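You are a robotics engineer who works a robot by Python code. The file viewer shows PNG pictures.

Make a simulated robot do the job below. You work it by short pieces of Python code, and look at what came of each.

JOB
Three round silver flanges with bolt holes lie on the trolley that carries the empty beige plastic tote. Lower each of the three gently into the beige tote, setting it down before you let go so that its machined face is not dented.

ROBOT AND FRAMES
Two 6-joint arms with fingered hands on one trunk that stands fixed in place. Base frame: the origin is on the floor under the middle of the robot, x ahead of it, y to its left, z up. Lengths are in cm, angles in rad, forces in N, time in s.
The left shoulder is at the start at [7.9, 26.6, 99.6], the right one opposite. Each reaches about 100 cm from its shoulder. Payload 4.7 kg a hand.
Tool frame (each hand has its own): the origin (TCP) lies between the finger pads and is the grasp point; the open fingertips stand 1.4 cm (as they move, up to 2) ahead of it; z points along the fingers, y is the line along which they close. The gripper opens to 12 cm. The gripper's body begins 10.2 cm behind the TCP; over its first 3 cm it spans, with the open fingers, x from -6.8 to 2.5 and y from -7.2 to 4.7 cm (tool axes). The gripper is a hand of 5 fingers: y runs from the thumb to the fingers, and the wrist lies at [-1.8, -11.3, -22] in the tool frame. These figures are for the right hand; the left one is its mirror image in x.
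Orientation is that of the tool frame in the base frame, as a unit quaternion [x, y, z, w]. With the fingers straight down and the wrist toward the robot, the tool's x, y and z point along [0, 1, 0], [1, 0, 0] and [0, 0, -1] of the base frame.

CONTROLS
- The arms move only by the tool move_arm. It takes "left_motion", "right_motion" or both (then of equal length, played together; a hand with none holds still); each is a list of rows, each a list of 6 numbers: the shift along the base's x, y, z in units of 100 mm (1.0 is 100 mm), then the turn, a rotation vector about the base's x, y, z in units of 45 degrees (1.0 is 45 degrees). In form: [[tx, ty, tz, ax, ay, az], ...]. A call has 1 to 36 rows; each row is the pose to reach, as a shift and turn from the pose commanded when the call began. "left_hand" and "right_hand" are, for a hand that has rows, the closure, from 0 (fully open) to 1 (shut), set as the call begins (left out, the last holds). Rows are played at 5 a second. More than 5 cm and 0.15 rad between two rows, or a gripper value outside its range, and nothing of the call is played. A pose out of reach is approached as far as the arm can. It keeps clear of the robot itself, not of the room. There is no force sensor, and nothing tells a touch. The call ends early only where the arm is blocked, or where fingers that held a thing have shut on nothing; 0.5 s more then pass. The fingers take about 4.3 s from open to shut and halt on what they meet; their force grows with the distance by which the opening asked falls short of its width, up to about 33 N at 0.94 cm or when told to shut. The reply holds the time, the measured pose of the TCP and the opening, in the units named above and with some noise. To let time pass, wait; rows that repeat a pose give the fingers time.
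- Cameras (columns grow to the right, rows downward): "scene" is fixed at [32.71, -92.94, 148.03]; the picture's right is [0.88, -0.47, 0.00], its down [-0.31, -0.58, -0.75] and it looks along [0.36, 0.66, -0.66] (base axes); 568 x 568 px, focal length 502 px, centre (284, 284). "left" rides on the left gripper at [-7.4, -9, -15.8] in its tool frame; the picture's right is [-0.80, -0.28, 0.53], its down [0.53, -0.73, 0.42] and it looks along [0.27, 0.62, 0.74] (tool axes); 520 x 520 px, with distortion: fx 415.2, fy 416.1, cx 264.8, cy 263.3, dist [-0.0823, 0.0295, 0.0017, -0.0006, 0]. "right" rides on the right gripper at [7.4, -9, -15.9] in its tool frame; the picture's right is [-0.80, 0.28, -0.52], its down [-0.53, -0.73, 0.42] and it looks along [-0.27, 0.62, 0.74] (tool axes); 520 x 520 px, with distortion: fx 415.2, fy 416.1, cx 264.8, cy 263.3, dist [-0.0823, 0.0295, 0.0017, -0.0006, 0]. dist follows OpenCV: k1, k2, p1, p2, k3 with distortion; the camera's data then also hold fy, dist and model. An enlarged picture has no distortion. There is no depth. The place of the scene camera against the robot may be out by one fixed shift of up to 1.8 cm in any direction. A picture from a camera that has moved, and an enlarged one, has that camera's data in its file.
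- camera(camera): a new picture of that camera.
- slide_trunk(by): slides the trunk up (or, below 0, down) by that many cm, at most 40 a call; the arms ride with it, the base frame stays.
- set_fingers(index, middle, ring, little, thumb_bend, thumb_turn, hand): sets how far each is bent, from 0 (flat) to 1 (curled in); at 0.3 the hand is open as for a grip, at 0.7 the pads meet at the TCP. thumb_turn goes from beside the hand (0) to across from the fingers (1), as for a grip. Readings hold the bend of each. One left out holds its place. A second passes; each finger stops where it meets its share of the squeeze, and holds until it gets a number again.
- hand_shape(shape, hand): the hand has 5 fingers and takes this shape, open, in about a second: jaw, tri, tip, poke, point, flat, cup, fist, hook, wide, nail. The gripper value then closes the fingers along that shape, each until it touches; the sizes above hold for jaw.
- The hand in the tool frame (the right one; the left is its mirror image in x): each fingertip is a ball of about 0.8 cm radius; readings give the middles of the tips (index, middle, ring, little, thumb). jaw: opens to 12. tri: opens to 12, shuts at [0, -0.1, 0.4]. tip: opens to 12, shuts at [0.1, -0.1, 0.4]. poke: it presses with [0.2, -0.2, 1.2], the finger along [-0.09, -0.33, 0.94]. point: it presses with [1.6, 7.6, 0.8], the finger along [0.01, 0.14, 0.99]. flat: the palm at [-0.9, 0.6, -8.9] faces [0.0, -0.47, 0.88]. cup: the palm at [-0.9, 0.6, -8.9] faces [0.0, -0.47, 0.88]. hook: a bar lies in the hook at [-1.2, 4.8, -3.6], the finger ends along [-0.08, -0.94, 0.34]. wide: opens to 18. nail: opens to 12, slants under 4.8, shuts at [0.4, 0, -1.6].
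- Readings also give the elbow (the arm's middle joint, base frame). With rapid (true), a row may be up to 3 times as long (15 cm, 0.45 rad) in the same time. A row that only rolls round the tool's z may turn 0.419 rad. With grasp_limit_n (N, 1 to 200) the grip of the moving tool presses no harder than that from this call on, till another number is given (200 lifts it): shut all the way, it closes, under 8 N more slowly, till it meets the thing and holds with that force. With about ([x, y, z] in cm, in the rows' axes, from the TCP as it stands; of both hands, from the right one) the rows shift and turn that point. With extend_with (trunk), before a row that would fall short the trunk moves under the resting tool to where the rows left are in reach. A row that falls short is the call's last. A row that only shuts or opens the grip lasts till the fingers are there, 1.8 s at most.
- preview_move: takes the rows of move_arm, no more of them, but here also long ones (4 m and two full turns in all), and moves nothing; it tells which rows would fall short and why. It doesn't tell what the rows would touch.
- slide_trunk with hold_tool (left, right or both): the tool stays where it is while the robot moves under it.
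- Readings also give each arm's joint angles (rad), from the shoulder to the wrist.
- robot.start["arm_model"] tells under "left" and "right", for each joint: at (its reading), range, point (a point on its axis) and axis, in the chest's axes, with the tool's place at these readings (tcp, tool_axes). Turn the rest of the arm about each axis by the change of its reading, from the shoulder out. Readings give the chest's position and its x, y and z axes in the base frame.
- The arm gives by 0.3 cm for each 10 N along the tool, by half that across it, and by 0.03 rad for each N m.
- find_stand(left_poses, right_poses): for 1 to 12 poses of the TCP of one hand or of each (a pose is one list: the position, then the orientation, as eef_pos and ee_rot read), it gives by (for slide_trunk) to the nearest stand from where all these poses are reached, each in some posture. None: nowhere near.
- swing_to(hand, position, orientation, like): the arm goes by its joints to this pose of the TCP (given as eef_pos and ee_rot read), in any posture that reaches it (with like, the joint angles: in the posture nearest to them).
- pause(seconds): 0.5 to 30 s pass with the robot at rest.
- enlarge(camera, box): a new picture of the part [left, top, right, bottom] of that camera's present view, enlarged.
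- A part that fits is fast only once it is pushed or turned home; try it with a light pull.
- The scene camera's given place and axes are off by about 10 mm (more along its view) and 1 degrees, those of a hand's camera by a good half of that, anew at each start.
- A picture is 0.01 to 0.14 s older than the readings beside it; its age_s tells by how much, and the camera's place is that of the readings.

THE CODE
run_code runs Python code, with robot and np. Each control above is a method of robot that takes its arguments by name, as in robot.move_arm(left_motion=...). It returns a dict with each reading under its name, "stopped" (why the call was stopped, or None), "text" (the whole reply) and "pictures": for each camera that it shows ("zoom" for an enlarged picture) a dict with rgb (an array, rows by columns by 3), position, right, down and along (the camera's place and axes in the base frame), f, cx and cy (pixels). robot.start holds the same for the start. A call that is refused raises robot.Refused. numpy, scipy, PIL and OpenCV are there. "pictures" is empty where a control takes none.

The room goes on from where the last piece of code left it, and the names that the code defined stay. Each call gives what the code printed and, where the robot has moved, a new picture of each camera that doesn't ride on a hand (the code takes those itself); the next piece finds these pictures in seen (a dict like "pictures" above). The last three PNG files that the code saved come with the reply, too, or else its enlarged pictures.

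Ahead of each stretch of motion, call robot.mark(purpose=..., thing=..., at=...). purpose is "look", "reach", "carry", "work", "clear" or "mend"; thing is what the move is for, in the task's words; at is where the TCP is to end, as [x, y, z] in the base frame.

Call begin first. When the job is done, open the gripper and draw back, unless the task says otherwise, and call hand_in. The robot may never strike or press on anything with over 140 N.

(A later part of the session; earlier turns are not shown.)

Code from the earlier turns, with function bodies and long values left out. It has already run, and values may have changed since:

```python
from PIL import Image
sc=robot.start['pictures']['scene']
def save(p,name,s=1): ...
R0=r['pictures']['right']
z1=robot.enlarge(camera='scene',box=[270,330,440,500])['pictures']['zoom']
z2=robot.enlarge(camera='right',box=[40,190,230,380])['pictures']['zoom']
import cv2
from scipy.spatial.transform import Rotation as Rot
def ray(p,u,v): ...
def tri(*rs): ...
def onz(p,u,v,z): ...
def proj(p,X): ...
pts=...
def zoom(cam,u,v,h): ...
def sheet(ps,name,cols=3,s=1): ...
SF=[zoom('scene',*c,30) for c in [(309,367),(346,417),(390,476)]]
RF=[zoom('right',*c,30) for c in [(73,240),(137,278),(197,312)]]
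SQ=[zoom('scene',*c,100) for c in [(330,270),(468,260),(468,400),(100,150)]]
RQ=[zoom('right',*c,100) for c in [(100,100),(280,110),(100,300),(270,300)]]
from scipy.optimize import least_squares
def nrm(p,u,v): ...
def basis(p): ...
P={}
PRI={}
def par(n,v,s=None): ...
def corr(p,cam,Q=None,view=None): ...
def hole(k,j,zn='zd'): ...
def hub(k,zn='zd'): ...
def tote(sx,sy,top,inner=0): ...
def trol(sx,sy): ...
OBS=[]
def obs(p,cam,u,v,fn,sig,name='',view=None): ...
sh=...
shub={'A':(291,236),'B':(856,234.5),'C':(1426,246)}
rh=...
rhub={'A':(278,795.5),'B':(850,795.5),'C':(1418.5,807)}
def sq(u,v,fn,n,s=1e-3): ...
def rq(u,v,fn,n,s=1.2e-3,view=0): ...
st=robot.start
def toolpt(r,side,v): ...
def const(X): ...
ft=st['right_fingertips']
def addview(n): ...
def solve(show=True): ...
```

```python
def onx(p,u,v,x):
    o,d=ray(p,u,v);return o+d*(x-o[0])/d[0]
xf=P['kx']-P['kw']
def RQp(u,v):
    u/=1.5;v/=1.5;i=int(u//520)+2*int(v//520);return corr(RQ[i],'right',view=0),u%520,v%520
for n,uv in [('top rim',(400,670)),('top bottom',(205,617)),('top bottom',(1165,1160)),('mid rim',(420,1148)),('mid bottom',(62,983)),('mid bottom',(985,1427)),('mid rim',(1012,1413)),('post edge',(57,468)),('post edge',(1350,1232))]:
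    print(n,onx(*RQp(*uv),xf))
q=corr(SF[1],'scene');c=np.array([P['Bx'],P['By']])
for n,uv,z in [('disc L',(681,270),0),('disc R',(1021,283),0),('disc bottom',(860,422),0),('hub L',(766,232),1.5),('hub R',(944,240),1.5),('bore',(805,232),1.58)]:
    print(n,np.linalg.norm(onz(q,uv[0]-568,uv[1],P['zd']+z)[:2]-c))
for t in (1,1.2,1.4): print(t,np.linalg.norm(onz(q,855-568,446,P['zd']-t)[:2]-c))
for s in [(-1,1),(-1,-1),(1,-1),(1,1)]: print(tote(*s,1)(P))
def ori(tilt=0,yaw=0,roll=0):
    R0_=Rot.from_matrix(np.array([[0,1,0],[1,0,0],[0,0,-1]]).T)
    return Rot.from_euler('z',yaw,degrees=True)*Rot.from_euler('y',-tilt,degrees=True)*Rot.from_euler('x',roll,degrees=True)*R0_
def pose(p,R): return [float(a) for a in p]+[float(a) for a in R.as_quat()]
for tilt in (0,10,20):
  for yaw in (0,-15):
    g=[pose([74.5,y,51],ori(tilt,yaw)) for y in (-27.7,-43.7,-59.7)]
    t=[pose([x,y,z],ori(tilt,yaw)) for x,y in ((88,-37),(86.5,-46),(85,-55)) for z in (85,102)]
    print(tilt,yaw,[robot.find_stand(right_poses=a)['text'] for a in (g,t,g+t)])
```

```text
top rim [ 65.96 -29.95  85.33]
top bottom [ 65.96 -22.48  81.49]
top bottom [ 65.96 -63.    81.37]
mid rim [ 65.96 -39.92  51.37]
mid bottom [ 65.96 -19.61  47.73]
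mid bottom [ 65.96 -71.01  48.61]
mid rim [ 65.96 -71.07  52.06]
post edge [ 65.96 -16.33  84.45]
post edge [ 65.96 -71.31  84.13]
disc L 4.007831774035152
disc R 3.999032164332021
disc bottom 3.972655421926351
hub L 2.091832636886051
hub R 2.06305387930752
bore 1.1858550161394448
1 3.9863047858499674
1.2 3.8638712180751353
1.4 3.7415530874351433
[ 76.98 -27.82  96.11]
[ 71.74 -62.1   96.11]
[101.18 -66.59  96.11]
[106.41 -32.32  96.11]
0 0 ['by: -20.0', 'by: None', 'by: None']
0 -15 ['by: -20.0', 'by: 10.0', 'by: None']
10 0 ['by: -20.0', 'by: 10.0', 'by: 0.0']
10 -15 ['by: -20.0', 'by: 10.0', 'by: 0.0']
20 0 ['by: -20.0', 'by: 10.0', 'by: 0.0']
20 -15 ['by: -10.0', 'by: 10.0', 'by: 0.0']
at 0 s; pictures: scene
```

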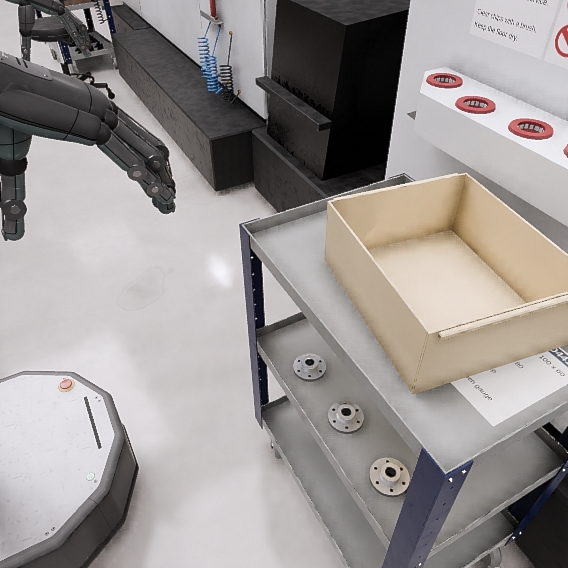

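```python
AM=robot.start['arm_model']['right']
at=np.array(AM['at']);rg=np.array(AM['range']);PT=np.array(AM['point']);AX=np.array(AM['axis'])
TA=np.array(AM['tool_axes']).T;TC=np.array(AM['tcp'])
IDX=[0,1,3,4,5,6]
def fk(q,cz):
    R=np.eye(3);t=np.array([0.26,-0.01,cz]);pts=[]
    for i in range(7):
        pts.append(R@PT[i]+t)
        if i==2: continue
        Ri=Rot.from_rotvec(AX[i]/np.linalg.norm(AX[i])*(q[i]-at[i])).as_matrix()
        t=t+R@(PT[i]-Ri@PT[i]);R=R@Ri
    return R@TC+t,Rot.from_matrix(R@TA),np.array(pts)
def ik(p,R,cz,q0):
    def f(x):
        q=np.zeros(7);q[IDX]=x;a,b,_=fk(q,cz)
        return np.r_[a-p,20*(b*R.inv()).as_rotvec()]
    s=least_squares(f,np.clip(np.array(q0)[IDX],rg[IDX,0]+1e-4,rg[IDX,1]-1e-4),bounds=(rg[IDX,0],rg[IDX,1]),max_nfev=60)
    q=np.zeros(7);q[IDX]=s.x;return q,np.linalg.norm(s.fun)
rng=np.random.default_rng(0)
def allik(p,R,cz,n=25):
    out=[]
    for _ in range(n):
        q,e=ik(np.array(p,float),R,cz,rng.uniform(rg[:,0],rg[:,1]))
        if e<.01 and not any(np.abs(q-o).max()<.02 for o in out): out.append(q)
    return out
for nm,p,R,cz in [('start',[35.3,-48,119.5],ori(),99.35),('B',[74.5,-43.7,51],ori(5),80),('B',[74.5,-43.7,51],ori(10),99.35),('tote',[86.5,-46,85],ori(5),99.35),('mid',[57,-44,80],ori(5),99.35),('mid',[57,-44,60],ori(5),99.35),('mid',[60,-44,102],ori(5),99.35)]:
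    print(nm,p,cz)
    for q in allik(p,R,cz): 
        pts=fk(q,cz)[2];print('   ',q,'elbow',pts[3],'wrist',pts[5])
```

```text
start [35.3, -48, 119.5] 99.35
    [ 0.94  2.07  0.    1.9  -1.07  1.68 -2.59] elbow [  4.   -64.13 119.89] wrist [ 23.97 -49.79 141.54]
    [ 0.94  2.07  0.    1.9   2.07 -1.69  0.55] elbow [  4.09 -64.18 119.81] wrist [ 23.95 -49.79 141.53]
B [74.5, -43.7, 51] 80
    [ 0.6   0.66  0.    1.63 -2.56  1.47 -2.94] elbow [ 33.57 -50.19  55.16] wrist [ 61.29 -45.49  71.97]
    [ 0.6   0.66  0.    1.63  0.58 -1.47  0.2 ] elbow [ 33.55 -50.18  55.14] wrist [ 61.28 -45.49  71.95]
B [74.5, -43.7, 51] 99.35
    [ 0.39  0.49  0.    1.4   0.45 -0.98  0.05] elbow [ 27.07 -45.23  66.09] wrist [ 59.5  -45.48  70.72]
tote [86.5, -46, 85] 99.35
    [ 1.05  0.67  0.    1.09  0.58 -1.46  0.  ] elbow [ 45.24 -46.14  89.09] wrist [ 73.28 -47.78 105.95]
mid [57, -44, 80] 99.35
    [ 0.4   1.11  0.    2.21  0.95 -1.58  0.66] elbow [ 22.33 -63.78  83.93] wrist [ 43.78 -45.79 100.95]
mid [57, -44, 60] 99.35
    [ 0.11  0.74  0.    2.06 -2.57  1.34 -2.78] elbow [ 15.02 -55.21  68.45] wrist [ 43.79 -45.79  80.97]
    [ 0.11  0.74  0.    2.06  0.58 -1.34  0.36] elbow [ 15.   -55.2   68.44] wrist [ 43.78 -45.79  80.95]
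mid [60, -44, 102] 99.35
    [ 0.96  1.15  0.    1.95 -1.96  1.94 -2.53] elbow [ 33.8  -61.07  97.07] wrist [ 46.79 -45.78 122.97]
    [ 0.96  1.15  0.    1.96  1.18 -1.94  0.61] elbow [ 33.78 -61.09  97.06] wrist [ 46.78 -45.79 122.95]
at 0 s; pictures: none, as the robot has not moved
```

```python
def tpt(d,s,z):
    a=P['ta'];x=-P['tw']+d
    return np.array([P['tx']+x*np.cos(a)-s*np.sin(a),P['ty']+x*np.sin(a)+s*np.cos(a),z])
qn=np.array([.6,.66,0,1.5,.58,-1.4,.2])
for tilt in (3,5):
  key={'A':([74.5,-27.7,51.3],ori(tilt,8)),'C':([74.5,-59.7,51.3],ori(tilt,-12)),
     'L lo':(tpt(12.5,11,85),ori(tilt,-9)),'L hi':(tpt(12,11,101.5),ori(tilt,-9)),'R lo':(tpt(12.5,-7.4,85),ori(tilt,-12)),'R hi':(tpt(12,-7.4,101.5),ori(tilt,-12)),
     'pre L':([64,-35,101.5],ori(tilt,-9)),'pre R':([62,-52,101.5],ori(tilt,-12))}
  for cz in (80,85,90,95,99.35,105,110,115):
    s=''
    for n,(p,R) in key.items():
        q,e=ik(np.array(p,float),R,cz,qn);s+=f' | {n} '+(f'{q[3]:.2f} {q[5]:.2f}' if e<.02 else f'X{e:.1f}')
    print(tilt,cz,s)
```

```text
3 80  | A 1.72 -1.66 | C 1.36 -1.33 | L lo 0.84 -1.68 | L hi X1.4 | R lo 0.65 -1.56 | R hi X2.6 | pre L X7.2 | pre R X4.0
3 85  | A 1.68 -1.56 | C 1.31 -1.24 | L lo 0.96 -1.67 | L hi 0.30 -1.52 | R lo 0.80 -1.56 | R hi X1.1 | pre L X6.3 | pre R X2.6
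3 90  | A 1.62 -1.45 | C 1.25 -1.15 | L lo 1.03 -1.65 | L hi 0.67 -1.67 | R lo 0.89 -1.54 | R hi 0.35 -1.49 | pre L X5.4 | pre R X1.3
3 95  | A 1.54 -1.34 | C 1.17 -1.05 | L lo 1.09 -1.61 | L hi 0.84 -1.70 | R lo 0.95 -1.49 | R hi 0.65 -1.58 | pre L X4.6 | pre R X0.1
3 99.35  | A 1.46 -1.23 | C 1.07 -0.96 | L lo 1.11 -1.56 | L hi 0.95 -1.70 | R lo 0.98 -1.44 | R hi 0.78 -1.59 | pre L X3.9 | pre R 1.79 -1.93
3 105  | A 1.33 -1.08 | C 0.91 -0.81 | L lo 1.12 -1.49 | L hi 1.04 -1.68 | R lo 0.99 -1.37 | R hi 0.90 -1.56 | pre L X3.1 | pre R 1.87 -1.82
3 110  | A 1.19 -0.94 | C 0.70 -0.66 | L lo 1.11 -1.41 | L hi 1.10 -1.64 | R lo 0.98 -1.29 | R hi 0.97 -1.52 | pre L X2.3 | pre R 1.91 -1.74
3 115  | A 1.01 -0.78 | C X0.1 | L lo 1.07 -1.32 | L hi 1.14 -1.59 | R lo 0.94 -1.20 | R hi 1.01 -1.47 | pre L X1.6 | pre R 1.94 -1.66
5 80  | A 1.74 -1.63 | C 1.38 -1.29 | L lo 0.91 -1.68 | L hi X0.9 | R lo 0.74 -1.56 | R hi X2.1 | pre L X6.8 | pre R X3.5
5 85  | A 1.70 -1.53 | C 1.34 -1.21 | L lo 1.01 -1.67 | L hi 0.50 -1.60 | R lo 0.86 -1.55 | R hi X0.6 | pre L X5.9 | pre R X2.1
5 90  | A 1.64 -1.42 | C 1.28 -1.12 | L lo 1.08 -1.64 | L hi 0.75 -1.68 | R lo 0.95 -1.52 | R hi 0.52 -1.54 | pre L X5.0 | pre R X0.8
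5 95  | A 1.56 -1.30 | C 1.19 -1.02 | L lo 1.13 -1.59 | L hi 0.91 -1.70 | R lo 1.00 -1.48 | R hi 0.73 -1.58 | pre L X4.2 | pre R 1.76 -1.97
5 99.35  | A 1.48 -1.20 | C 1.10 -0.92 | L lo 1.16 -1.55 | L hi 1.00 -1.69 | R lo 1.03 -1.43 | R hi 0.85 -1.58 | pre L X3.6 | pre R 1.82 -1.89
5 105  | A 1.35 -1.05 | C 0.94 -0.78 | L lo 1.16 -1.47 | L hi 1.09 -1.67 | R lo 1.04 -1.35 | R hi 0.96 -1.55 | pre L X2.8 | pre R 1.89 -1.78
5 110  | A 1.21 -0.90 | C 0.73 -0.63 | L lo 1.15 -1.39 | L hi 1.15 -1.63 | R lo 1.02 -1.27 | R hi 1.02 -1.51 | pre L X2.0 | pre R 1.94 -1.69
5 115  | A 1.03 -0.74 | C 0.31 -0.41 | L lo 1.11 -1.30 | L hi 1.18 -1.57 | R lo 0.98 -1.18 | R hi 1.05 -1.45 | pre L X1.3 | pre R 1.97 -1.62
at 0 s; pictures: none, as the robot has not moved
```

```python
for x in (58,64,72):
  for z in (90,102):
    s=''
    for y in (-30,-35,-40,-45,-50,-55):
        q,e=ik(np.array([x,y,z],float),ori(4,-9),99.35,np.array([.9,1.1,0,1.9,1.1,-1.9,.6]));s+=f' | {y} '+(f'{q[3]:.2f} {q[5]:.2f}' if e<.02 else f'X{e:.1f} {q[5]:.2f}')
    print(x,z,s)
from scipy.interpolate import CubicSpline, PchipInterpolator
CMD={'p':np.array(st['right_eef_pos'],float),'R':Rot.from_quat(st['right_ee_rot'])}
def torows(ps,Rs):
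    return [[float(a) for a in np.r_[(p-CMD['p'])/10,(R*CMD['R'].inv()).as_rotvec()/(np.pi/4)]] for p,R in zip(ps,Rs)]
def plan(way,vmax=4.0,acc=0.8,vend=None,slow=None):
    # way: list of (pos,Rot,blend radius); rounded polyline from the commanded pose, eased speed (cm per row)
    W=[np.r_[CMD['p'],0,0,0]]+[np.r_[w[0],(w[1]*CMD['R'].inv()).as_rotvec()] for w in way]
    pts=[W[0]]
    for i in range(1,len(W)-1):
        r=way[i-1][2];a=W[i-1]-W[i];b=W[i+1]-W[i]
        la=np.linalg.norm(a[:3]);lb=np.linalg.norm(b[:3])
        A=W[i]+a*min(r/la,.5 if i>1 else .9);B=W[i]+b*min(r/lb,.5 if i<len(W)-2 else .9)
        pts+=list(np.linspace(pts[-1],A,60)[1:])
        pts+=[(1-t)**2*A+2*t*(1-t)*W[i]+t*t*B for t in np.linspace(0,1,40)[1:]]
    pts+=list(np.linspace(pts[-1],W[-1],120)[1:]);pts=np.array(pts)
    d=np.diff(pts,axis=0);ds=np.maximum(np.linalg.norm(d[:,:3],axis=1),35*np.linalg.norm(d[:,3:],axis=1))
    keep=np.r_[True,ds>1e-7];pts=pts[keep];ds=ds[ds>1e-7];s=np.r_[0,np.cumsum(ds)]
    v=np.full(len(s),float(vmax))
    if slow: v=np.minimum(v,[slow(p[:3]) for p in pts])
    v[0]=v[-1]=0.02
    for i in range(1,len(s)): v[i]=min(v[i],np.sqrt(v[i-1]**2+2*acc*ds[i-1]))
    for i in range(len(s)-2,-1,-1): v[i]=min(v[i],np.sqrt(v[i+1]**2+2*acc*ds[i]))
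    t=np.r_[0,np.cumsum(2*ds/(v[1:]+v[:-1]))];n=int(np.ceil(t[-1]))
    tt=np.linspace(0,t[-1],n+1)[1:]
    X=np.array([np.interp(tt,t,pts[:,k]) for k in range(6)]).T
    return X[:,:3],[Rot.from_rotvec(x[3:])*CMD['R'] for x in X]
LAST=st
def check(pl,every=1,prev=True):
    q=np.array(LAST['right_joint angles'])
    for i,(p,R) in enumerate(zip(*pl)):
        q,e=ik(p,R,LAST['chest position'][2],q);pts=fk(q,LAST['chest position'][2])[2]
        if i%every==0 or e>.02: print(i,p,'q',q[IDX],'el',pts[3],'wr',pts[5],'' if e<.02 else f'X{e:.2f}')
    if prev: print(robot.preview_move(right_motion=torows(*pl))['text'])
def go(pl,**k):
    global LAST
    r=robot.move_arm(right_motion=torows(*pl),**k);LAST=r
    CMD['p']=pl[0][-1].copy();CMD['R']=pl[1][-1]
    rep(r);return r
def rep(r):
    print('t',r['time_s'],'stopped',r['stopped'],'pos',r['right_eef_pos'],'err',np.array(r['right_eef_pos'])-CMD['p'],'rot err deg',np.degrees((Rot.from_quat(r['right_ee_rot'])*CMD['R'].inv()).as_rotvec()),'w',r['right_width'],'chest',r['chest position'])
    print('  tips',r['right_fingertips'],'bend',r['right_bend'])
pl=plan([([47,-52,92],ori(8,-4),15),([55,-36,64],ori(5,6),10),([58,-31,60],ori(5,8),0)],vmax=4.5)
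check(pl)
```

```text
58 90  | -30 X4.2 -2.01 | -35 X2.3 -2.01 | -40 X0.3 -2.01 | -45 2.15 -1.83 | -50 2.07 -1.63 | -55 1.97 -1.43
58 102  | -30 X5.4 -2.01 | -35 X3.6 -2.01 | -40 X1.9 -2.01 | -45 X0.2 -2.01 | -50 1.93 -1.87 | -55 1.83 -1.71
64 90  | -30 X3.8 -2.01 | -35 X2.1 -2.01 | -40 X0.3 -2.01 | -45 1.98 -1.89 | -50 1.90 -1.75 | -55 1.80 -1.62
64 102  | -30 X5.4 -2.01 | -35 X3.8 -2.01 | -40 X2.2 -2.01 | -45 X0.7 -2.01 | -50 1.77 -1.95 | -55 1.67 -1.84
72 90  | -30 X1.7 -2.01 | -35 X0.4 -2.01 | -40 1.78 -1.95 | -45 1.72 -1.85 | -50 1.64 -1.76 | -55 1.55 -1.67
72 102  | -30 X3.9 -2.01 | -35 X2.6 -2.01 | -40 X1.3 -2.01 | -45 1.59 -2.00 | -50 1.51 -1.92 | -55 1.41 -1.84
0 [ 35.51 -48.02 119.08] q [ 0.99  2.01  1.91  2.04 -1.74  0.58] el [  5.7  -64.96 118.61] wr [ 24.08 -49.76 141.07] 
1 [ 35.97 -48.18 117.98] q [ 1.05  1.92  1.94  1.98 -1.82  0.64] el [  8.73 -65.9  116.82] wr [ 24.8  -49.57 140.23] X0.38
2 [ 36.75 -48.45 116.15] q [ 1.    1.92  1.96  1.96 -1.79  0.64] el [  8.87 -65.93 116.73] wr [ 26.16 -49.12 138.91] X1.14
3 [ 37.84 -48.82 113.59] q [ 0.93  1.92  2.    1.92 -1.74  0.66] el [  9.06 -65.97 116.6 ] wr [ 28.01 -48.56 136.88] X2.09
4 [ 39.23 -49.31 110.3 ] q [ 0.83  1.92  2.05  1.87 -1.67  0.68] el [  9.31 -66.03 116.4 ] wr [ 30.25 -48.   134.  ] X3.11
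5 [ 40.91 -49.89 106.35] q [ 0.71  1.92  2.1   1.8  -1.58  0.71] el [  9.59 -66.12 116.11] wr [ 32.66 -47.58 130.14] X4.02
6 [ 42.63 -50.35 102.23] q [ 0.57  1.92  2.15  1.71 -1.47  0.75] el [  9.85 -66.23 115.76] wr [ 34.69 -47.36 125.75] X4.55
7 [ 44.29 -50.39  98.06] q [ 0.43  1.92  2.2   1.6  -1.34  0.81] el [ 10.06 -66.36 115.36] wr [ 36.04 -47.21 121.01] X4.56
8 [ 45.86 -49.98  93.88] q [ 0.28  1.92  2.26  1.47 -1.19  0.89] el [ 10.22 -66.49 114.92] wr [ 36.66 -47.19 116.06] X4.02
9 [ 47.34 -49.1   89.73] q [ 0.13  1.92  2.3   1.31 -1.04  0.98] el [ 10.3  -66.64 114.44] wr [ 36.61 -47.41 111.11] X2.92
10 [ 48.69 -47.78  85.67] q [-0.03  1.92  2.34  1.13 -0.87  1.09] el [ 10.31 -66.79 113.95] wr [ 36.02 -47.95 106.38] X1.24
11 [ 49.92 -46.04  81.72] q [ 0.07  1.61  2.36  1.04 -1.1   0.96] el [ 11.33 -69.24 101.15] wr [ 36.02 -47.75 102.24] 
12 [ 51.03 -43.95  77.91] q [ 0.17  1.3   2.37  0.95 -1.35  0.82] el [ 14.58 -67.56  88.98] wr [ 37.3  -45.96  98.51] 
13 [ 52.11 -41.79  74.12] q [ 0.2   1.08  2.36  0.84 -1.49  0.69] el [ 16.77 -63.87  80.41] wr [ 38.58 -44.12  94.83] 
14 [ 53.21 -39.6   70.36] q [ 0.2   0.88  2.33  0.73 -1.56  0.56] el [ 17.97 -59.22  73.7 ] wr [ 39.88 -42.24  91.16] 
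15 [ 54.4  -37.31  66.88] q [ 0.2   0.71  2.29  0.62 -1.6   0.43] el [ 18.63 -54.17  68.58] wr [ 41.26 -40.26  87.75] 
16 [ 55.54 -35.24  64.16] q [ 0.2   0.58  2.24  0.53 -1.6   0.32] el [ 19.01 -49.76  65.28] wr [ 42.52 -38.43  85.08] 
17 [ 56.53 -33.49  62.21] q [ 0.21  0.49  2.2   0.46 -1.59  0.24] el [ 19.33 -46.29  63.28] wr [ 43.6  -36.86  83.16] 
18 [ 57.31 -32.15  60.94] q [ 0.21  0.43  2.17  0.42 -1.58  0.19] el [ 19.62 -43.83  62.14] wr [ 44.44 -35.65  81.89] 
19 [ 57.82 -31.3   60.24] q [ 0.21  0.39  2.15  0.39 -1.58  0.16] el [ 19.83 -42.35  61.56] wr [ 44.97 -34.88  81.19] 
20 [ 58. -31.  60.] q [ 0.22  0.38  2.14  0.38 -1.58  0.15] el [ 19.9  -41.85  61.38] wr [ 45.15 -34.61  80.95] 
right hand would fall short: row 2, 3, 4, 5, 6, 7, 8, 9, 10, 11, 12, 13, 14, 15, 16, 17, 18, 19, 20, 21 (row 2: the arm can't take that pose from this posture; short by 0.6 cm and 0.0 rad; another posture of the arm reaches the last pose; with extend_with the robot looks for a place from which the rows are in reach)
right fingertips at the last pose, as now bent (base frame): [[64.6, -29.4, 60.3], [64.9, -31.4, 60.2], [65.2, -33.3, 60.7], [65.1, -35.2, 62.8], [51.2, -32.0, 59.2]]
at 0 s; pictures: scene
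```

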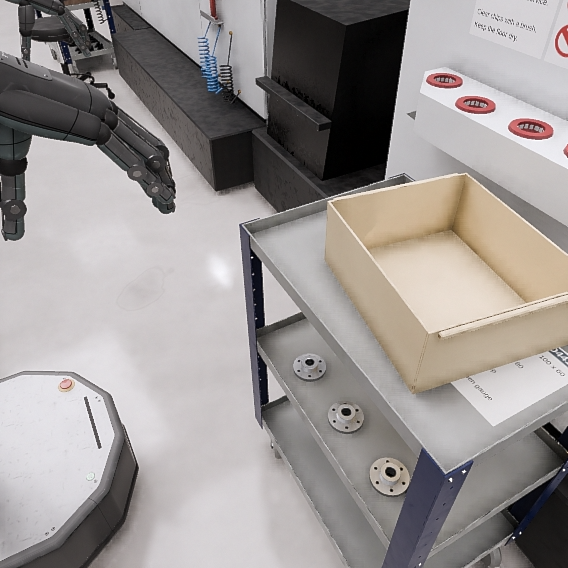

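```python
pA0=np.array([54,-31.5,59.5]);RA=ori(5,10)
q1,e=ik(pA0,RA,99.35,np.array([.22,.38,0,2.14,.38,-1.58,.15]));print(q1,e)
q0=np.array(st['right_joint angles'])
for t in np.linspace(0,1,13):
    p,R,pts=fk(q0+(q1-q0)*t,99.35)
    d=(pA0-CMD['p'])/np.linalg.norm(pA0-CMD['p'])
    print(round(t,2),p,'off',round(np.linalg.norm(np.cross(p-CMD['p'],d)),1),'fing',p+R.apply([-1,8.6,0]),'el',pts[3],'wr',pts[5],'z',R.apply([0,0,1]))
```

```text
[ 0.13  0.41  0.    2.23  0.43 -1.56  0.15] 3.26448036012425e-12
0.0 [ 35.35 -47.89 119.6 ] off 0.1 fing [ 43.95 -48.88 119.63] el [  3.71 -63.97 120.13] wr [ 23.93 -49.7  141.59] z [ 0.  0. -1.]
0.08 [ 40.37 -49.3  114.87] off 4.4 fing [ 49.   -49.88 114.72] el [  8.62 -65.81 116.95] wr [ 29.58 -50.85 137.2 ] z [-0.02 -0.04 -1.  ]
0.17 [ 44.85 -50.06 109.6 ] off 8.0 fing [ 53.5  -50.21 109.31] el [ 13.06 -67.07 112.9 ] wr [ 34.51 -51.49 132.15] z [-0.03 -0.07 -1.  ]
0.25 [ 48.72 -50.17 103.94] off 10.7 fing [ 57.37 -49.91 103.57] el [ 16.88 -67.69 108.12] wr [ 38.65 -51.64 126.6 ] z [-0.04 -0.09 -1.  ]
0.33 [ 51.92 -49.64  98.03] off 12.4 fing [ 60.54 -48.99  97.65] el [ 19.97 -67.66 102.75] wr [ 41.95 -51.32 120.73] z [-0.04 -0.1  -0.99]
0.42 [ 54.39 -48.52  92.05] off 13.2 fing [ 62.99 -47.54  91.71] el [ 22.24 -66.95  96.98] wr [ 44.37 -50.53 114.7 ] z [-0.03 -0.1  -0.99]
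0.5 [ 56.14 -46.87  86.16] off 13.1 fing [ 64.71 -45.63  85.92] el [ 23.66 -65.54  90.98] wr [ 45.94 -49.31 108.68] z [-0.01 -0.1  -0.99]
0.58 [ 57.19 -44.77  80.51] off 12.3 fing [ 65.74 -43.36  80.42] el [ 24.21 -63.45  84.97] wr [ 46.7  -47.7  102.84] z [ 0.   -0.09 -1.  ]
0.67 [ 57.59 -42.34  75.24] off 10.7 fing [ 66.12 -40.85  75.33] el [ 23.92 -60.67  79.13] wr [ 46.71 -45.74  97.32] z [ 0.02 -0.07 -1.  ]
0.75 [ 57.4  -39.67  70.45] off 8.5 fing [ 65.93 -38.24  70.74] el [ 22.85 -57.26  73.66] wr [ 46.07 -43.49  92.23] z [ 0.04 -0.05 -1.  ]
0.83 [ 56.68 -36.9   66.21] off 5.9 fing [ 65.24 -35.64  66.7 ] el [ 21.11 -53.23  68.73] wr [ 44.87 -41.    87.68] z [ 0.06 -0.03 -1.  ]
0.92 [ 55.53 -34.14  62.56] off 3.1 fing [ 64.11 -33.2   63.21] el [ 18.82 -48.67  64.51] wr [ 43.24 -38.33  83.74] z [ 0.08 -0.   -1.  ]
1.0 [ 54.  -31.5  59.5] off 0.0 fing [ 62.61 -31.    60.25] el [ 16.12 -43.63  61.1 ] wr [ 41.29 -35.56  80.45] z [ 0.09  0.02 -1.  ]
at 0 s; pictures: none, as the robot has not moved
```

```python
for pe in ([48,-36,64],[48,-33,60],[49,-38,68],[50,-40,72],[50,-43,76],[47,-35,62]):
    pe=np.array(pe,float)
    q1,e=ik(pe,RA,99.35,np.array([.22,.38,0,2.14,.38,-1.58,.15]))
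    T=[fk(q0+(q1-q0)*t,99.35) for t in np.linspace(0,1,41)]
    F=np.array([p+R.apply([-1,8.6,0]) for p,R,_ in T]);d=(pe-CMD['p'])/np.linalg.norm(pe-CMD['p'])
    print(pe,q1,round(e,3),'max finger',F[F[:,0].argmax()],'off',max(np.linalg.norm(np.cross(p-CMD['p'],d)) for p,_,_ in T).round(1),'elbow',T[-1][2][3], robot.find_stand(right_poses=[pose(pe,RA),pose([60,-30,56],RA),pose([74.5,-27.7,51],RA)])['text'])
```

```text
[ 48. -36.  64.] [ 0.03  0.73  0.    2.41  0.63 -1.52  0.39] 0.0 max finger [ 60.74 -44.06  79.65] off 11.2 elbow [ 11.82 -54.95  67.61] by: 0.0
[ 48. -33.  60.] [ 0.    0.51  0.    2.38  0.48 -1.55  0.23] 0.0 max finger [ 62.02 -42.77  77.58] off 13.0 elbow [ 10.57 -47.53  62.18] by: 0.0
[ 49. -38.  68.] [ 0.09  0.89  0.    2.41  0.76 -1.48  0.5 ] 0.0 max finger [ 60.36 -44.36  80.85] off 9.7 elbow [ 13.77 -59.84  73.14] by: 0.0
[ 50. -40.  72.] [ 0.14  1.06  0.    2.38  0.88 -1.42  0.58] 0.0 max finger [ 60.28 -44.78  82.52] off 8.3 elbow [ 14.89 -63.74  79.39] by: 0.0
[ 50. -43.  76.] [ 0.11  1.31  0.    2.35  1.03 -1.24  0.65] 0.0 max finger [ 59.97 -46.48  85.64] off 7.4 elbow [ 13.2  -67.74  88.87] by: 0.0
[ 47. -35.  62.] [-0.01  0.65  0.    2.42  0.57 -1.52  0.33] 0.0 max finger [ 60.77 -43.93  79.08] off 12.1 elbow [ 10.11 -52.42  65.34] by: 0.0
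at 0 s; pictures: scene
```

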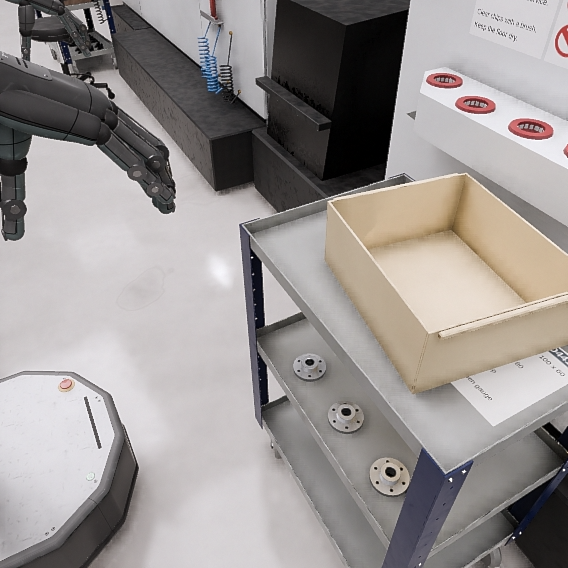

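```python
pe=np.array([49,-38,68.]);q1,e=ik(pe,RA,99.35,np.array([.22,.38,0,2.14,.38,-1.58,.15]))
robot.mark(purpose='reach',thing='first flange (left one)',at=[74.5,-27.7,51.5])
r=robot.hand_shape(shape='tri',hand='right');rep(r)
r=robot.swing_to(hand='right',position=list(map(float,pe)),orientation=list(map(float,RA.as_quat())),like=list(map(float,q1)))
LAST=r;CMD['p']=pe.copy();CMD['R']=RA;rep(r);print(r['text'])
R1=robot.camera(camera='right')['pictures']['right'];save(R1,'r.png',2)
```

```text
t 0.9 stopped None pos [35.38, -47.95, 119.51] err [0.04 0.01 0.04] rot err deg [ 0.    0.16 -0.16] w 11.85 chest [0.25, -0.01, 99.35]
  tips [[1.07, 6.78, 0.35], [-1.16, 6.83, 0.41], [-2.97, -0.88, -6.4], [-4.27, -1.13, -6.78], [0.0, -6.9, 0.19]] bend [0.31, 0.3, 0.94, 0.92, 0.31, 0.97]
t 9.1 stopped None pos [49.16, -37.95, 68.04] err [0.16 0.05 0.04] rot err deg [-0.2   0.02  0.06] w 11.85 chest [0.3, 0.02, 99.34]
  tips [[1.07, 6.78, 0.35], [-1.16, 6.83, 0.41], [-3.01, -0.81, -6.62], [-4.27, -1.02, -7.32], [0.0, -6.9, 0.19]] bend [0.31, 0.3, 0.95, 0.96, 0.31, 0.97]
time_s: 9.1
left_eef_pos: [43.97, 40.52, 107.93]
left_ee_rot: [0.707, 0.707, -0.001, 0.0]
left_width: 11.96
left_shape: jaw
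left_bend: [0.3, 0.3, 0.3, 0.3, 0.3, 0.97]
left_fingertips: [[-0.7, 6.84, 0.41], [1.26, 6.77, 0.47], [3.26, 6.92, -0.04], [5.12, 6.66, -2.19], [0.04, -6.9, 0.28]]
left_joint angles: [0.396, 2.368, 0.0, 2.159, 2.084, -0.953, 0.642]
left_elbow: [2.96, 56.47, 129.92]
right_eef_pos: [49.16, -37.95, 68.04]
right_ee_rot: [0.642, 0.766, 0.032, 0.029]
right_width: 11.85
right_shape: tri
right_bend: [0.31, 0.3, 0.95, 0.96, 0.31, 0.97]
right_fingertips: [[1.07, 6.78, 0.35], [-1.16, 6.83, 0.41], [-3.01, -0.81, -6.62], [-4.27, -1.02, -7.32], [0.0, -6.9, 0.19]]
right_joint angles: [0.096, 0.892, 0.0, 2.405, 0.757, -1.491, 0.499]
right_elbow: [13.88, -59.7, 73.21]
trunk travel left (down, up): [-47.1, 46.9]
chest position: [0.3, 0.02, 99.34]
chest axes: [[1.0, 0.0, -0.0021], [0.0, 1.0, 0.0001], [0.0021, -0.0001, 1.0]]
at 9 s; pictures: scene, r.png
```

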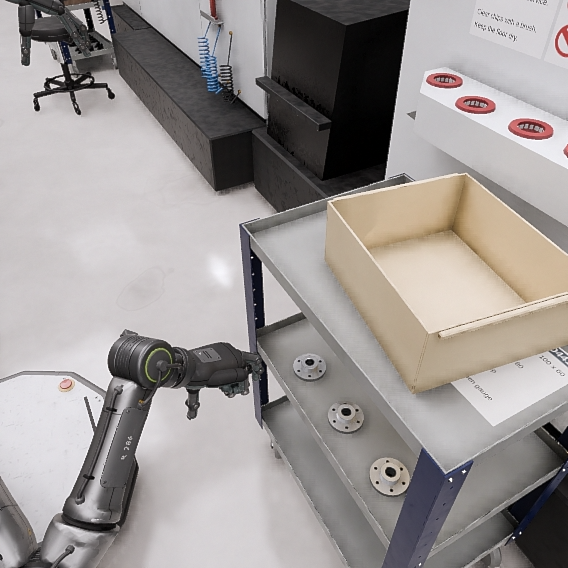

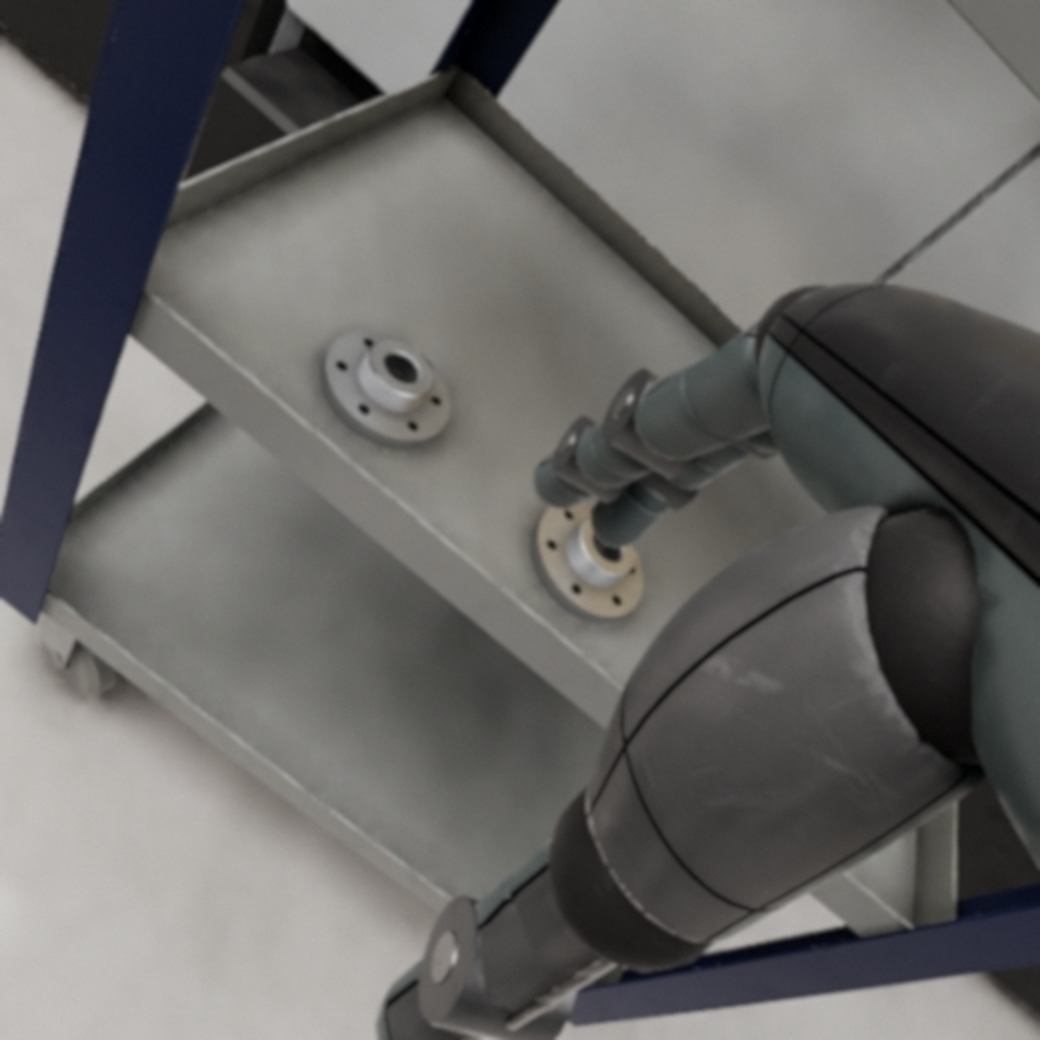

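```python
V1=[zoom('right',194,193,42),zoom('right',296,280,42)]
W1=zoom('scene',185,375,85)
sheet(V1,'v1.png',2,1.6)
def overlay(p,cam,pts,name,s=2,view=None):
    im=cv2.resize(np.asarray(p['rgb']).astype(np.uint8),None,fx=s,fy=s,interpolation=cv2.INTER_CUBIC)
    for u,v in proj(corr(p,cam,view=view),pts)*s:
        if abs(u)<1e4 and abs(v)<1e4: cv2.circle(im,(int(round(u)),int(round(v))),2,(255,0,0),-1)
    if name: Image.fromarray(im).save(name)
    return im
pts=fk(np.array(r['right_joint angles']),99.34)[2]
overlay(W1,'scene',[toolpt(r,'right',t) for t in r['right_fingertips']]+[pts[5],pts[6]],'w1.png')
q=corr(W1,'scene');print('cm per px',(pts[5]-q['position'])@q['along']/q['f']/2,pts[5])
r1=r
```

```text
cm per px 0.022026838825557796 [ 36.38 -41.98  89.04]
at 9 s; pictures: v1.png, w1.png
```

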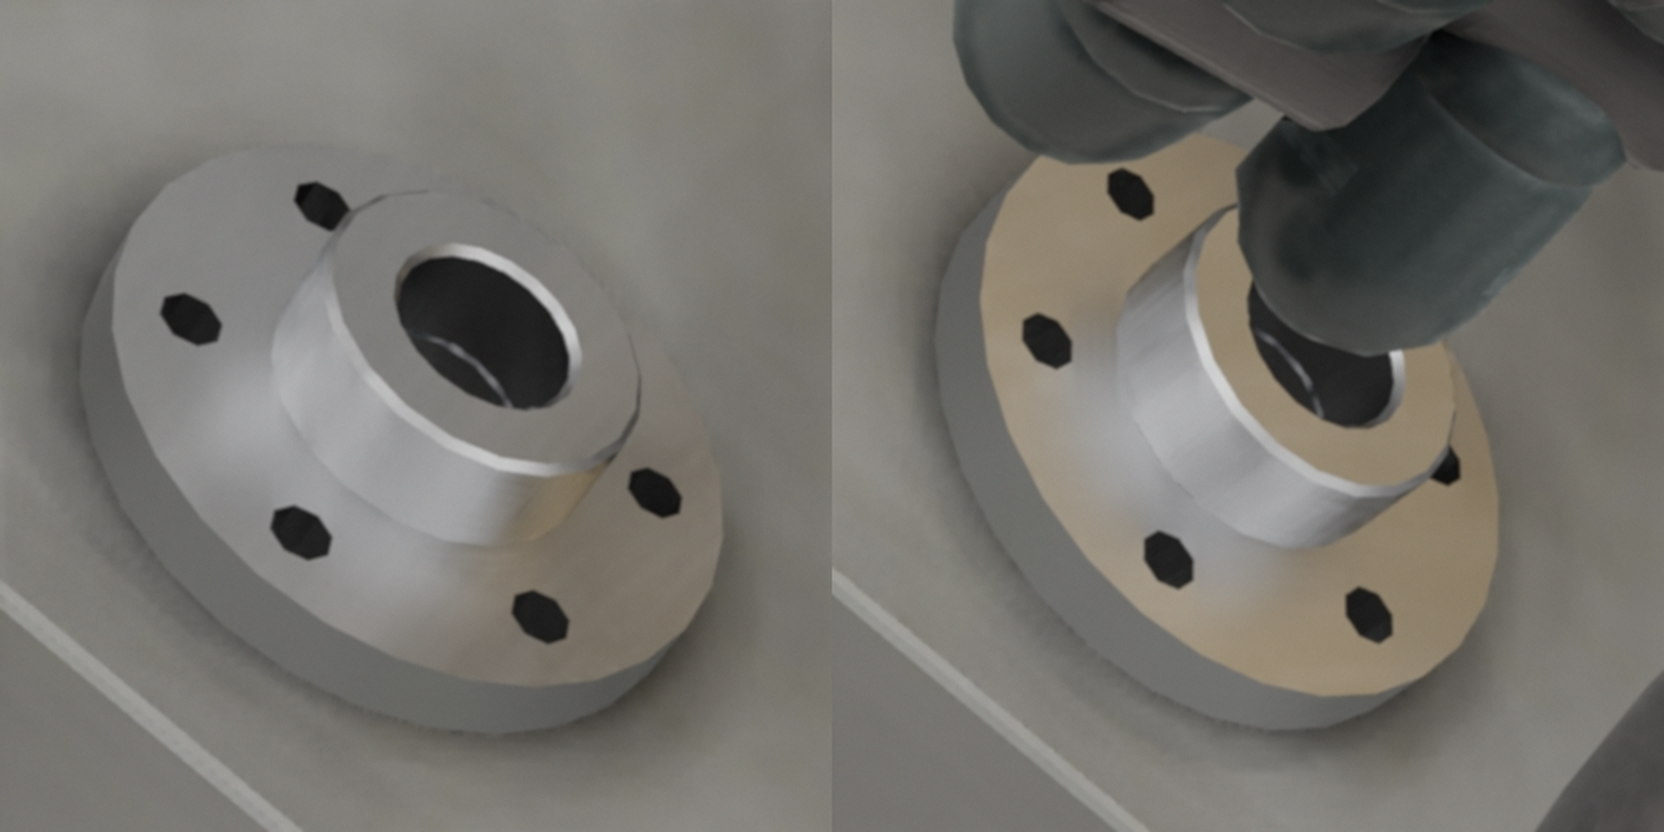

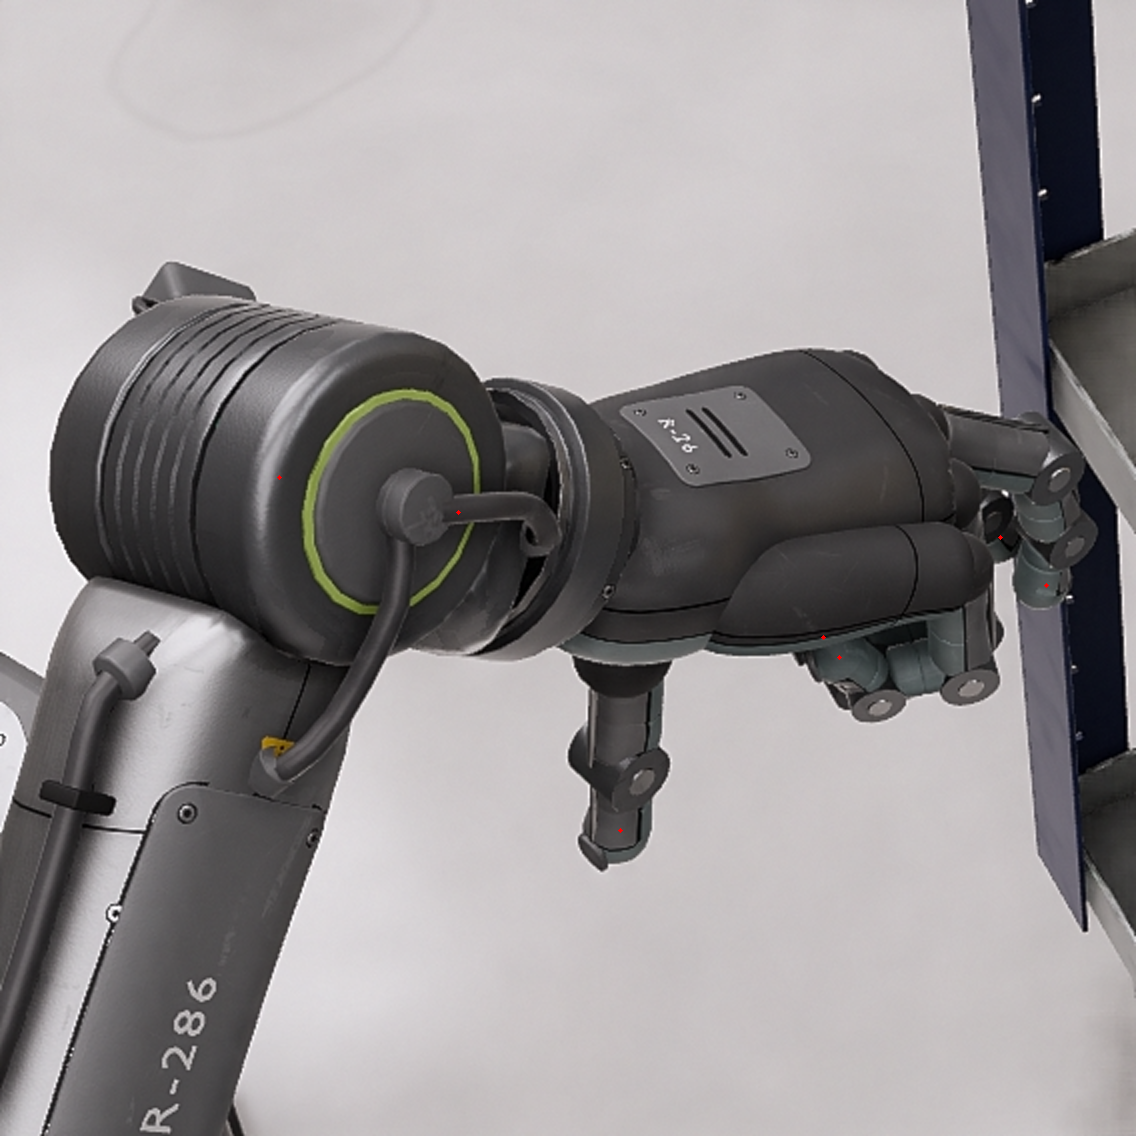

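```python
addview(1)
for j,(u,v) in {1:(322,206),2:(191,319),3:(301,532),4:(540,616.5),5:(655,492)}.items(): obs(V1[0],'right',u/1.6,v/1.6,hole('A',j),6e-4,f'v1A{j}',1)
obs(V1[0],'right',488/1.6,326/1.6,hub('A'),8e-4,'v1Ahub',1)
for j,(u,v) in {1:(1131,194),2:(1047,340),3:(1169,559.5),4:(1369,614)}.items(): obs(V1[1],'right',(u-832)/1.6,v/1.6,hole('B',j),6e-4,f'v1B{j}',1)
obs(W1,'scene',618/2,833/2,const(toolpt(r1,'right',r1['right_fingertips'][4])),1.5e-3,'s thumb1')
obs(W1,'scene',1041/2,583/2,const(toolpt(r1,'right',r1['right_fingertips'][1])),1.5e-3,'s mid1')
solve()
xf=P['kx']-P['kw'];print(xf)
q=corr(R1,'right',view=1)
for uv in [(150,293),(400,503),(620,688),(132,338),(604,726)]: print(onx(q,uv[0]/2,uv[1]/2,xf))
for n,uv in [('top rim',(400,670)),('top bottom',(205,617)),('top bottom',(1165,1160)),('mid rim',(420,1148)),('post edge',(57,468)),('post edge',(1350,1232))]:
    print(n,onx(*RQp(*uv),xf))
```

```text
cost 13.394080969614858 166
sp0=0.395±0.349; sr0=-0.015±0.002; rp0=-0.055±0.122; rr0=-0.000±0.004; sp1=1.268±0.192; sr1=-0.003±0.004; rp1=0.080±0.128; rr1=0.003±0.003; sp2=0.297±0.214; sr2=0.008±0.004; rp2=-0.082±0.169; rr2=0.010±0.004; Ax=74.622±0.141; Ay=-28.026±0.169; Aa=-0.003±0.007; Bx=74.556±0.134; By=-44.043±0.158; Ba=-0.004±0.007; Cx=74.491±0.180; Cy=-60.050±0.155; Ca=-0.004±0.007; zd=49.527±0.188; rb=3.044±0.010; hh=1.588±0.037; tx=89.121±0.180; ty=-47.557±0.234; ta=-0.158±0.006; tw=14.889±0.070; tl=17.341±0.071; tz0=82.177±0.178; tz1=96.064±0.157; tt=0.324±0.046; tf=0.521±0.100; kx=87.295±0.219; ky=-44.314±0.248; ka=-0.004±0.006; kw=21.285±0.117; kl=31.373±0.130; kz=85.199±0.229
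[]
66.01027924949221
[ 66.01 -17.08  51.66]
[ 66.01 -32.91  51.57]
[ 66.01 -48.07  51.4 ]
[ 66.01 -16.95  48.14]
[ 66.01 -49.64  48.09]
top rim [ 66.01 -30.16  85.4 ]
top bottom [ 66.01 -22.74  81.63]
top bottom [ 66.01 -63.28  81.19]
mid rim [ 66.01 -40.16  51.32]
post edge [ 66.01 -16.64  84.62]
post edge [ 66.01 -71.66  83.91]
at 9 s; pictures: none, as the robot has not moved
```

```python
def boxd(X,c,h,a=0):
    Y=(X-c)@Rot.from_euler('z',a).as_matrix();d=np.abs(Y)-h
    return np.linalg.norm(np.maximum(d,0),axis=1)+np.minimum(d.max(1),0)
def obstacles():
    B={}
    def bb(n,lo,hi): lo=np.array(lo);hi=np.array(hi);B[n]=((lo+hi)/2,(hi-lo)/2,0)
    bb('toptray',[66,-75.7,81.2],[108.6,-12.9,82.2]);bb('toprim',[66,-75.7,81.2],[66.4,-12.9,85.4])
    bb('midrim',[66,-75.7,48],[66.4,-12.9,51.7])
    bb('postL',[65.6,-16.9,10],[70,-12.5,85.4]);bb('postR',[65.6,-76,10],[70,-71.5,85.4])
    zc=(P['tz0']+P['tz1'])/2;hz=(P['tz1']-P['tz0'])/2;w,l=P['tw'],P['tl']
    B['toteF']=(tpt(.17,0,zc),np.array([.17,l,hz]),P['ta']);B['toteB']=(tpt(2*w-.17,0,zc),np.array([.17,l,hz]),P['ta'])
    B['toteL']=(tpt(w,l-.17,zc),np.array([w,.17,hz]),P['ta']);B['toteR']=(tpt(w,-l+.17,zc),np.array([w,.17,hz]),P['ta'])
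    return B
def axes(q):
    R=np.eye(3);A=[]
    for i in range(7):
        A.append(R@AX[i])
        if i!=2: R=R@Rot.from_rotvec(AX[i]/np.linalg.norm(AX[i])*(q[i]-at[i])).as_matrix()
    return A
def body(q,cz,hw,held):
    p,R,pts=fk(q,cz);a=axes(q)[5];u=np.cross(a,[1,0,0]);u/=np.linalg.norm(u);v=np.cross(a,u)
    th=np.linspace(0,2*np.pi,24,endpoint=False);T=lambda X:p+R.apply(np.array(X,float))
    b={'wrist':(np.array([pts[5]+a*s+3.8*(np.cos(t)*u+np.sin(t)*v) for s in (-4.7,0,4.7) for t in th]+[pts[5]+a*6.2,pts[5]-a*6.2]),0),
       'forearm':(np.linspace(pts[5],pts[3],20)[2:],4.8),'cuff':(np.linspace(pts[6],T([-1.8,-5.5,-14.3]),4),4.0),
       'camera':(T([[7.6,-9.6,-16.6]]),2.6),
       'palm':(T([[x,y,z] for x in (-6.8,-2,2.8) for y,z in ((-7.9,-13),(-7.9,-10),(-7.5,-7),(4.7,-10.2),(0,-14),(6.5,-6),(4,-2.5))]),0),
       'fingers':(T([[x,y,z] for x in (1.07,-1.16) for y,z in ((hw+.8,1.1),(hw+1.5,-2),(hw+2,-4.5))]),.85),
       'thumb':(T([[0,-hw-.8,1],[0,-hw-1.5,-1],[0,-hw-2,-3]]),.9)}
    if held: b['flange']=(T([[4*np.cos(t),4*np.sin(t),z] for t in th for z in (2,3.1)]),0)
    return b
def clear(pl,hw=3.7,held=False,prev=True,q=None,lim=4):
    q=np.array(LAST['right_joint angles']) if q is None else q;cz=LAST['chest position'][2];B=obstacles();best={};Q=[]
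    for i,(p,R) in enumerate(zip(*pl)):
        q,e=ik(p,R,cz,q);Q.append(q)
        if e>.02: print('IK short',i,p,round(e,2))
        for n,(X,rad) in body(q,cz,hw,held).items():
            for m,bx in B.items():
                d=boxd(X,*bx).min()-rad
                if d<best.get((n,m),(lim,))[0]: best[(n,m)]=(d,i)
    Q=np.array(Q)
    print('rows',len(Q),'| q2 max %.2f elbow %.2f..%.2f pitch min %.2f max step %.2f'%(Q[:,1].max(),Q[:,3].min(),Q[:,3].max(),Q[:,5].min(),np.abs(np.diff(Q,axis=0)).max()))
    print('  ','; '.join(f'{n}-{m} {d:.1f}@{i}' for (n,m),(d,i) in sorted(best.items(),key=lambda t:t[1][0])))
    if prev: print('  ',robot.preview_move(right_motion=torows(*pl))['text'])
    return q
def F(k): return np.array([P[k+'x'],P[k+'y'],P['zd']])
pre=F('A')+[-.1,0,4.7]
pl=plan([([60,-31.5,58.5],ori(7,10),8),([70.5,-28.6,55.8],ori(6,10),3),(pre,ori(5,10),0)],vmax=3.0,acc=.6)
clear(pl,hw=4.5);print(pl[0])
```

```text
rows 16 | q2 max 0.88 elbow 1.53..2.40 pitch min -1.54 max step 0.09
   thumb-midrim 1.1@12; wrist-toptray 3.2@15; wrist-toprim 3.2@15; camera-postL 3.8@15
   every row is in reach
right fingertips at the last pose, as now bent (base frame): [[81.1, -25.9, 54.4], [81.4, -27.9, 54.3], [73.7, -31.2, 60.7], [73.7, -32.5, 61.4], [67.8, -29.2, 53.4]]
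[[ 49.21 -37.88  67.82]
 [ 49.79 -37.53  67.32]
 [ 50.76 -36.96  66.48]
 [ 52.11 -36.16  65.32]
 [ 53.84 -35.14  63.82]
 [ 55.85 -33.98  62.14]
 [ 57.98 -32.86  60.57]
 [ 60.27 -31.81  59.17]
 [ 62.71 -30.85  58.  ]
 [ 65.33 -30.03  57.13]
 [ 68.01 -29.29  56.44]
 [ 70.35 -28.72  55.75]
 [ 72.17 -28.38  55.13]
 [ 73.47 -28.18  54.64]
 [ 74.25 -28.06  54.33]
 [ 74.52 -28.03  54.23]]
at 9 s; pictures: scene
```

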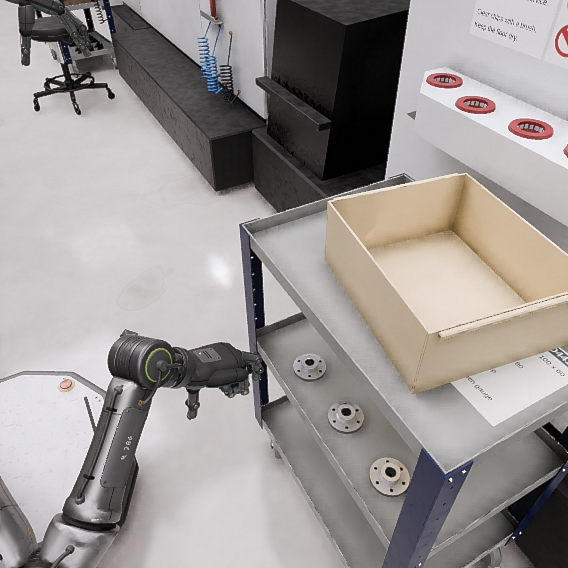

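```python
pre=F('A')+[-.1,0,4.9]
pl=plan([([60,-31.5,59],ori(7,10),8),([71,-28.6,56.4],ori(6,10),3),(pre,ori(5,10),0)],vmax=3.0,acc=.6)
clear(pl,hw=3.7,prev=False)
robot.mark(purpose='reach',thing='first flange (left one)',at=[74.6,-28.0,51.5])
r2=go(pl,right_hand=0.42)
R2=robot.camera(camera='right')['pictures']['right']
u,v=proj(corr(R2,'right'),F('A'))[0];V2=zoom('right',u,v,95)
a=overlay(R2,'right',[hole('A',j)(P) for j in range(6)]+[hub('A')(P)]+[toolpt(r2,'right',t) for t in r2['right_fingertips']],'r.png')
overlay(V2,'right',[hole('A',j)(P) for j in range(6)]+[hub('A')(P)]+[toolpt(r2,'right',t) for t in r2['right_fingertips']],'v2.png')
W2=zoom('scene',290,320,85);save(W2,'w2.png',2)
```

```text
rows 16 | q2 max 0.88 elbow 1.53..2.40 pitch min -1.55 max step 0.09
   thumb-midrim 2.0@12; wrist-toptray 3.1@15; wrist-toprim 3.1@15; camera-postL 3.8@15
t 13.3 stopped None pos [74.37, -28.03, 54.43] err [-0.15 -0.    0.  ] rot err deg [ 0.21 -0.03  0.16] w 6.98 chest [0.37, 0.13, 99.42]
  tips [[0.96, 4.36, 0.5], [-1.0, 4.33, 0.44], [-2.93, -0.94, -6.54], [-4.43, -1.01, -7.32], [-0.04, -4.45, 0.44]] bend [0.47, 0.47, 0.95, 0.96, 0.47, 1.0]
at 13 s; pictures: scene, r.png, v2.png, w2.png
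```

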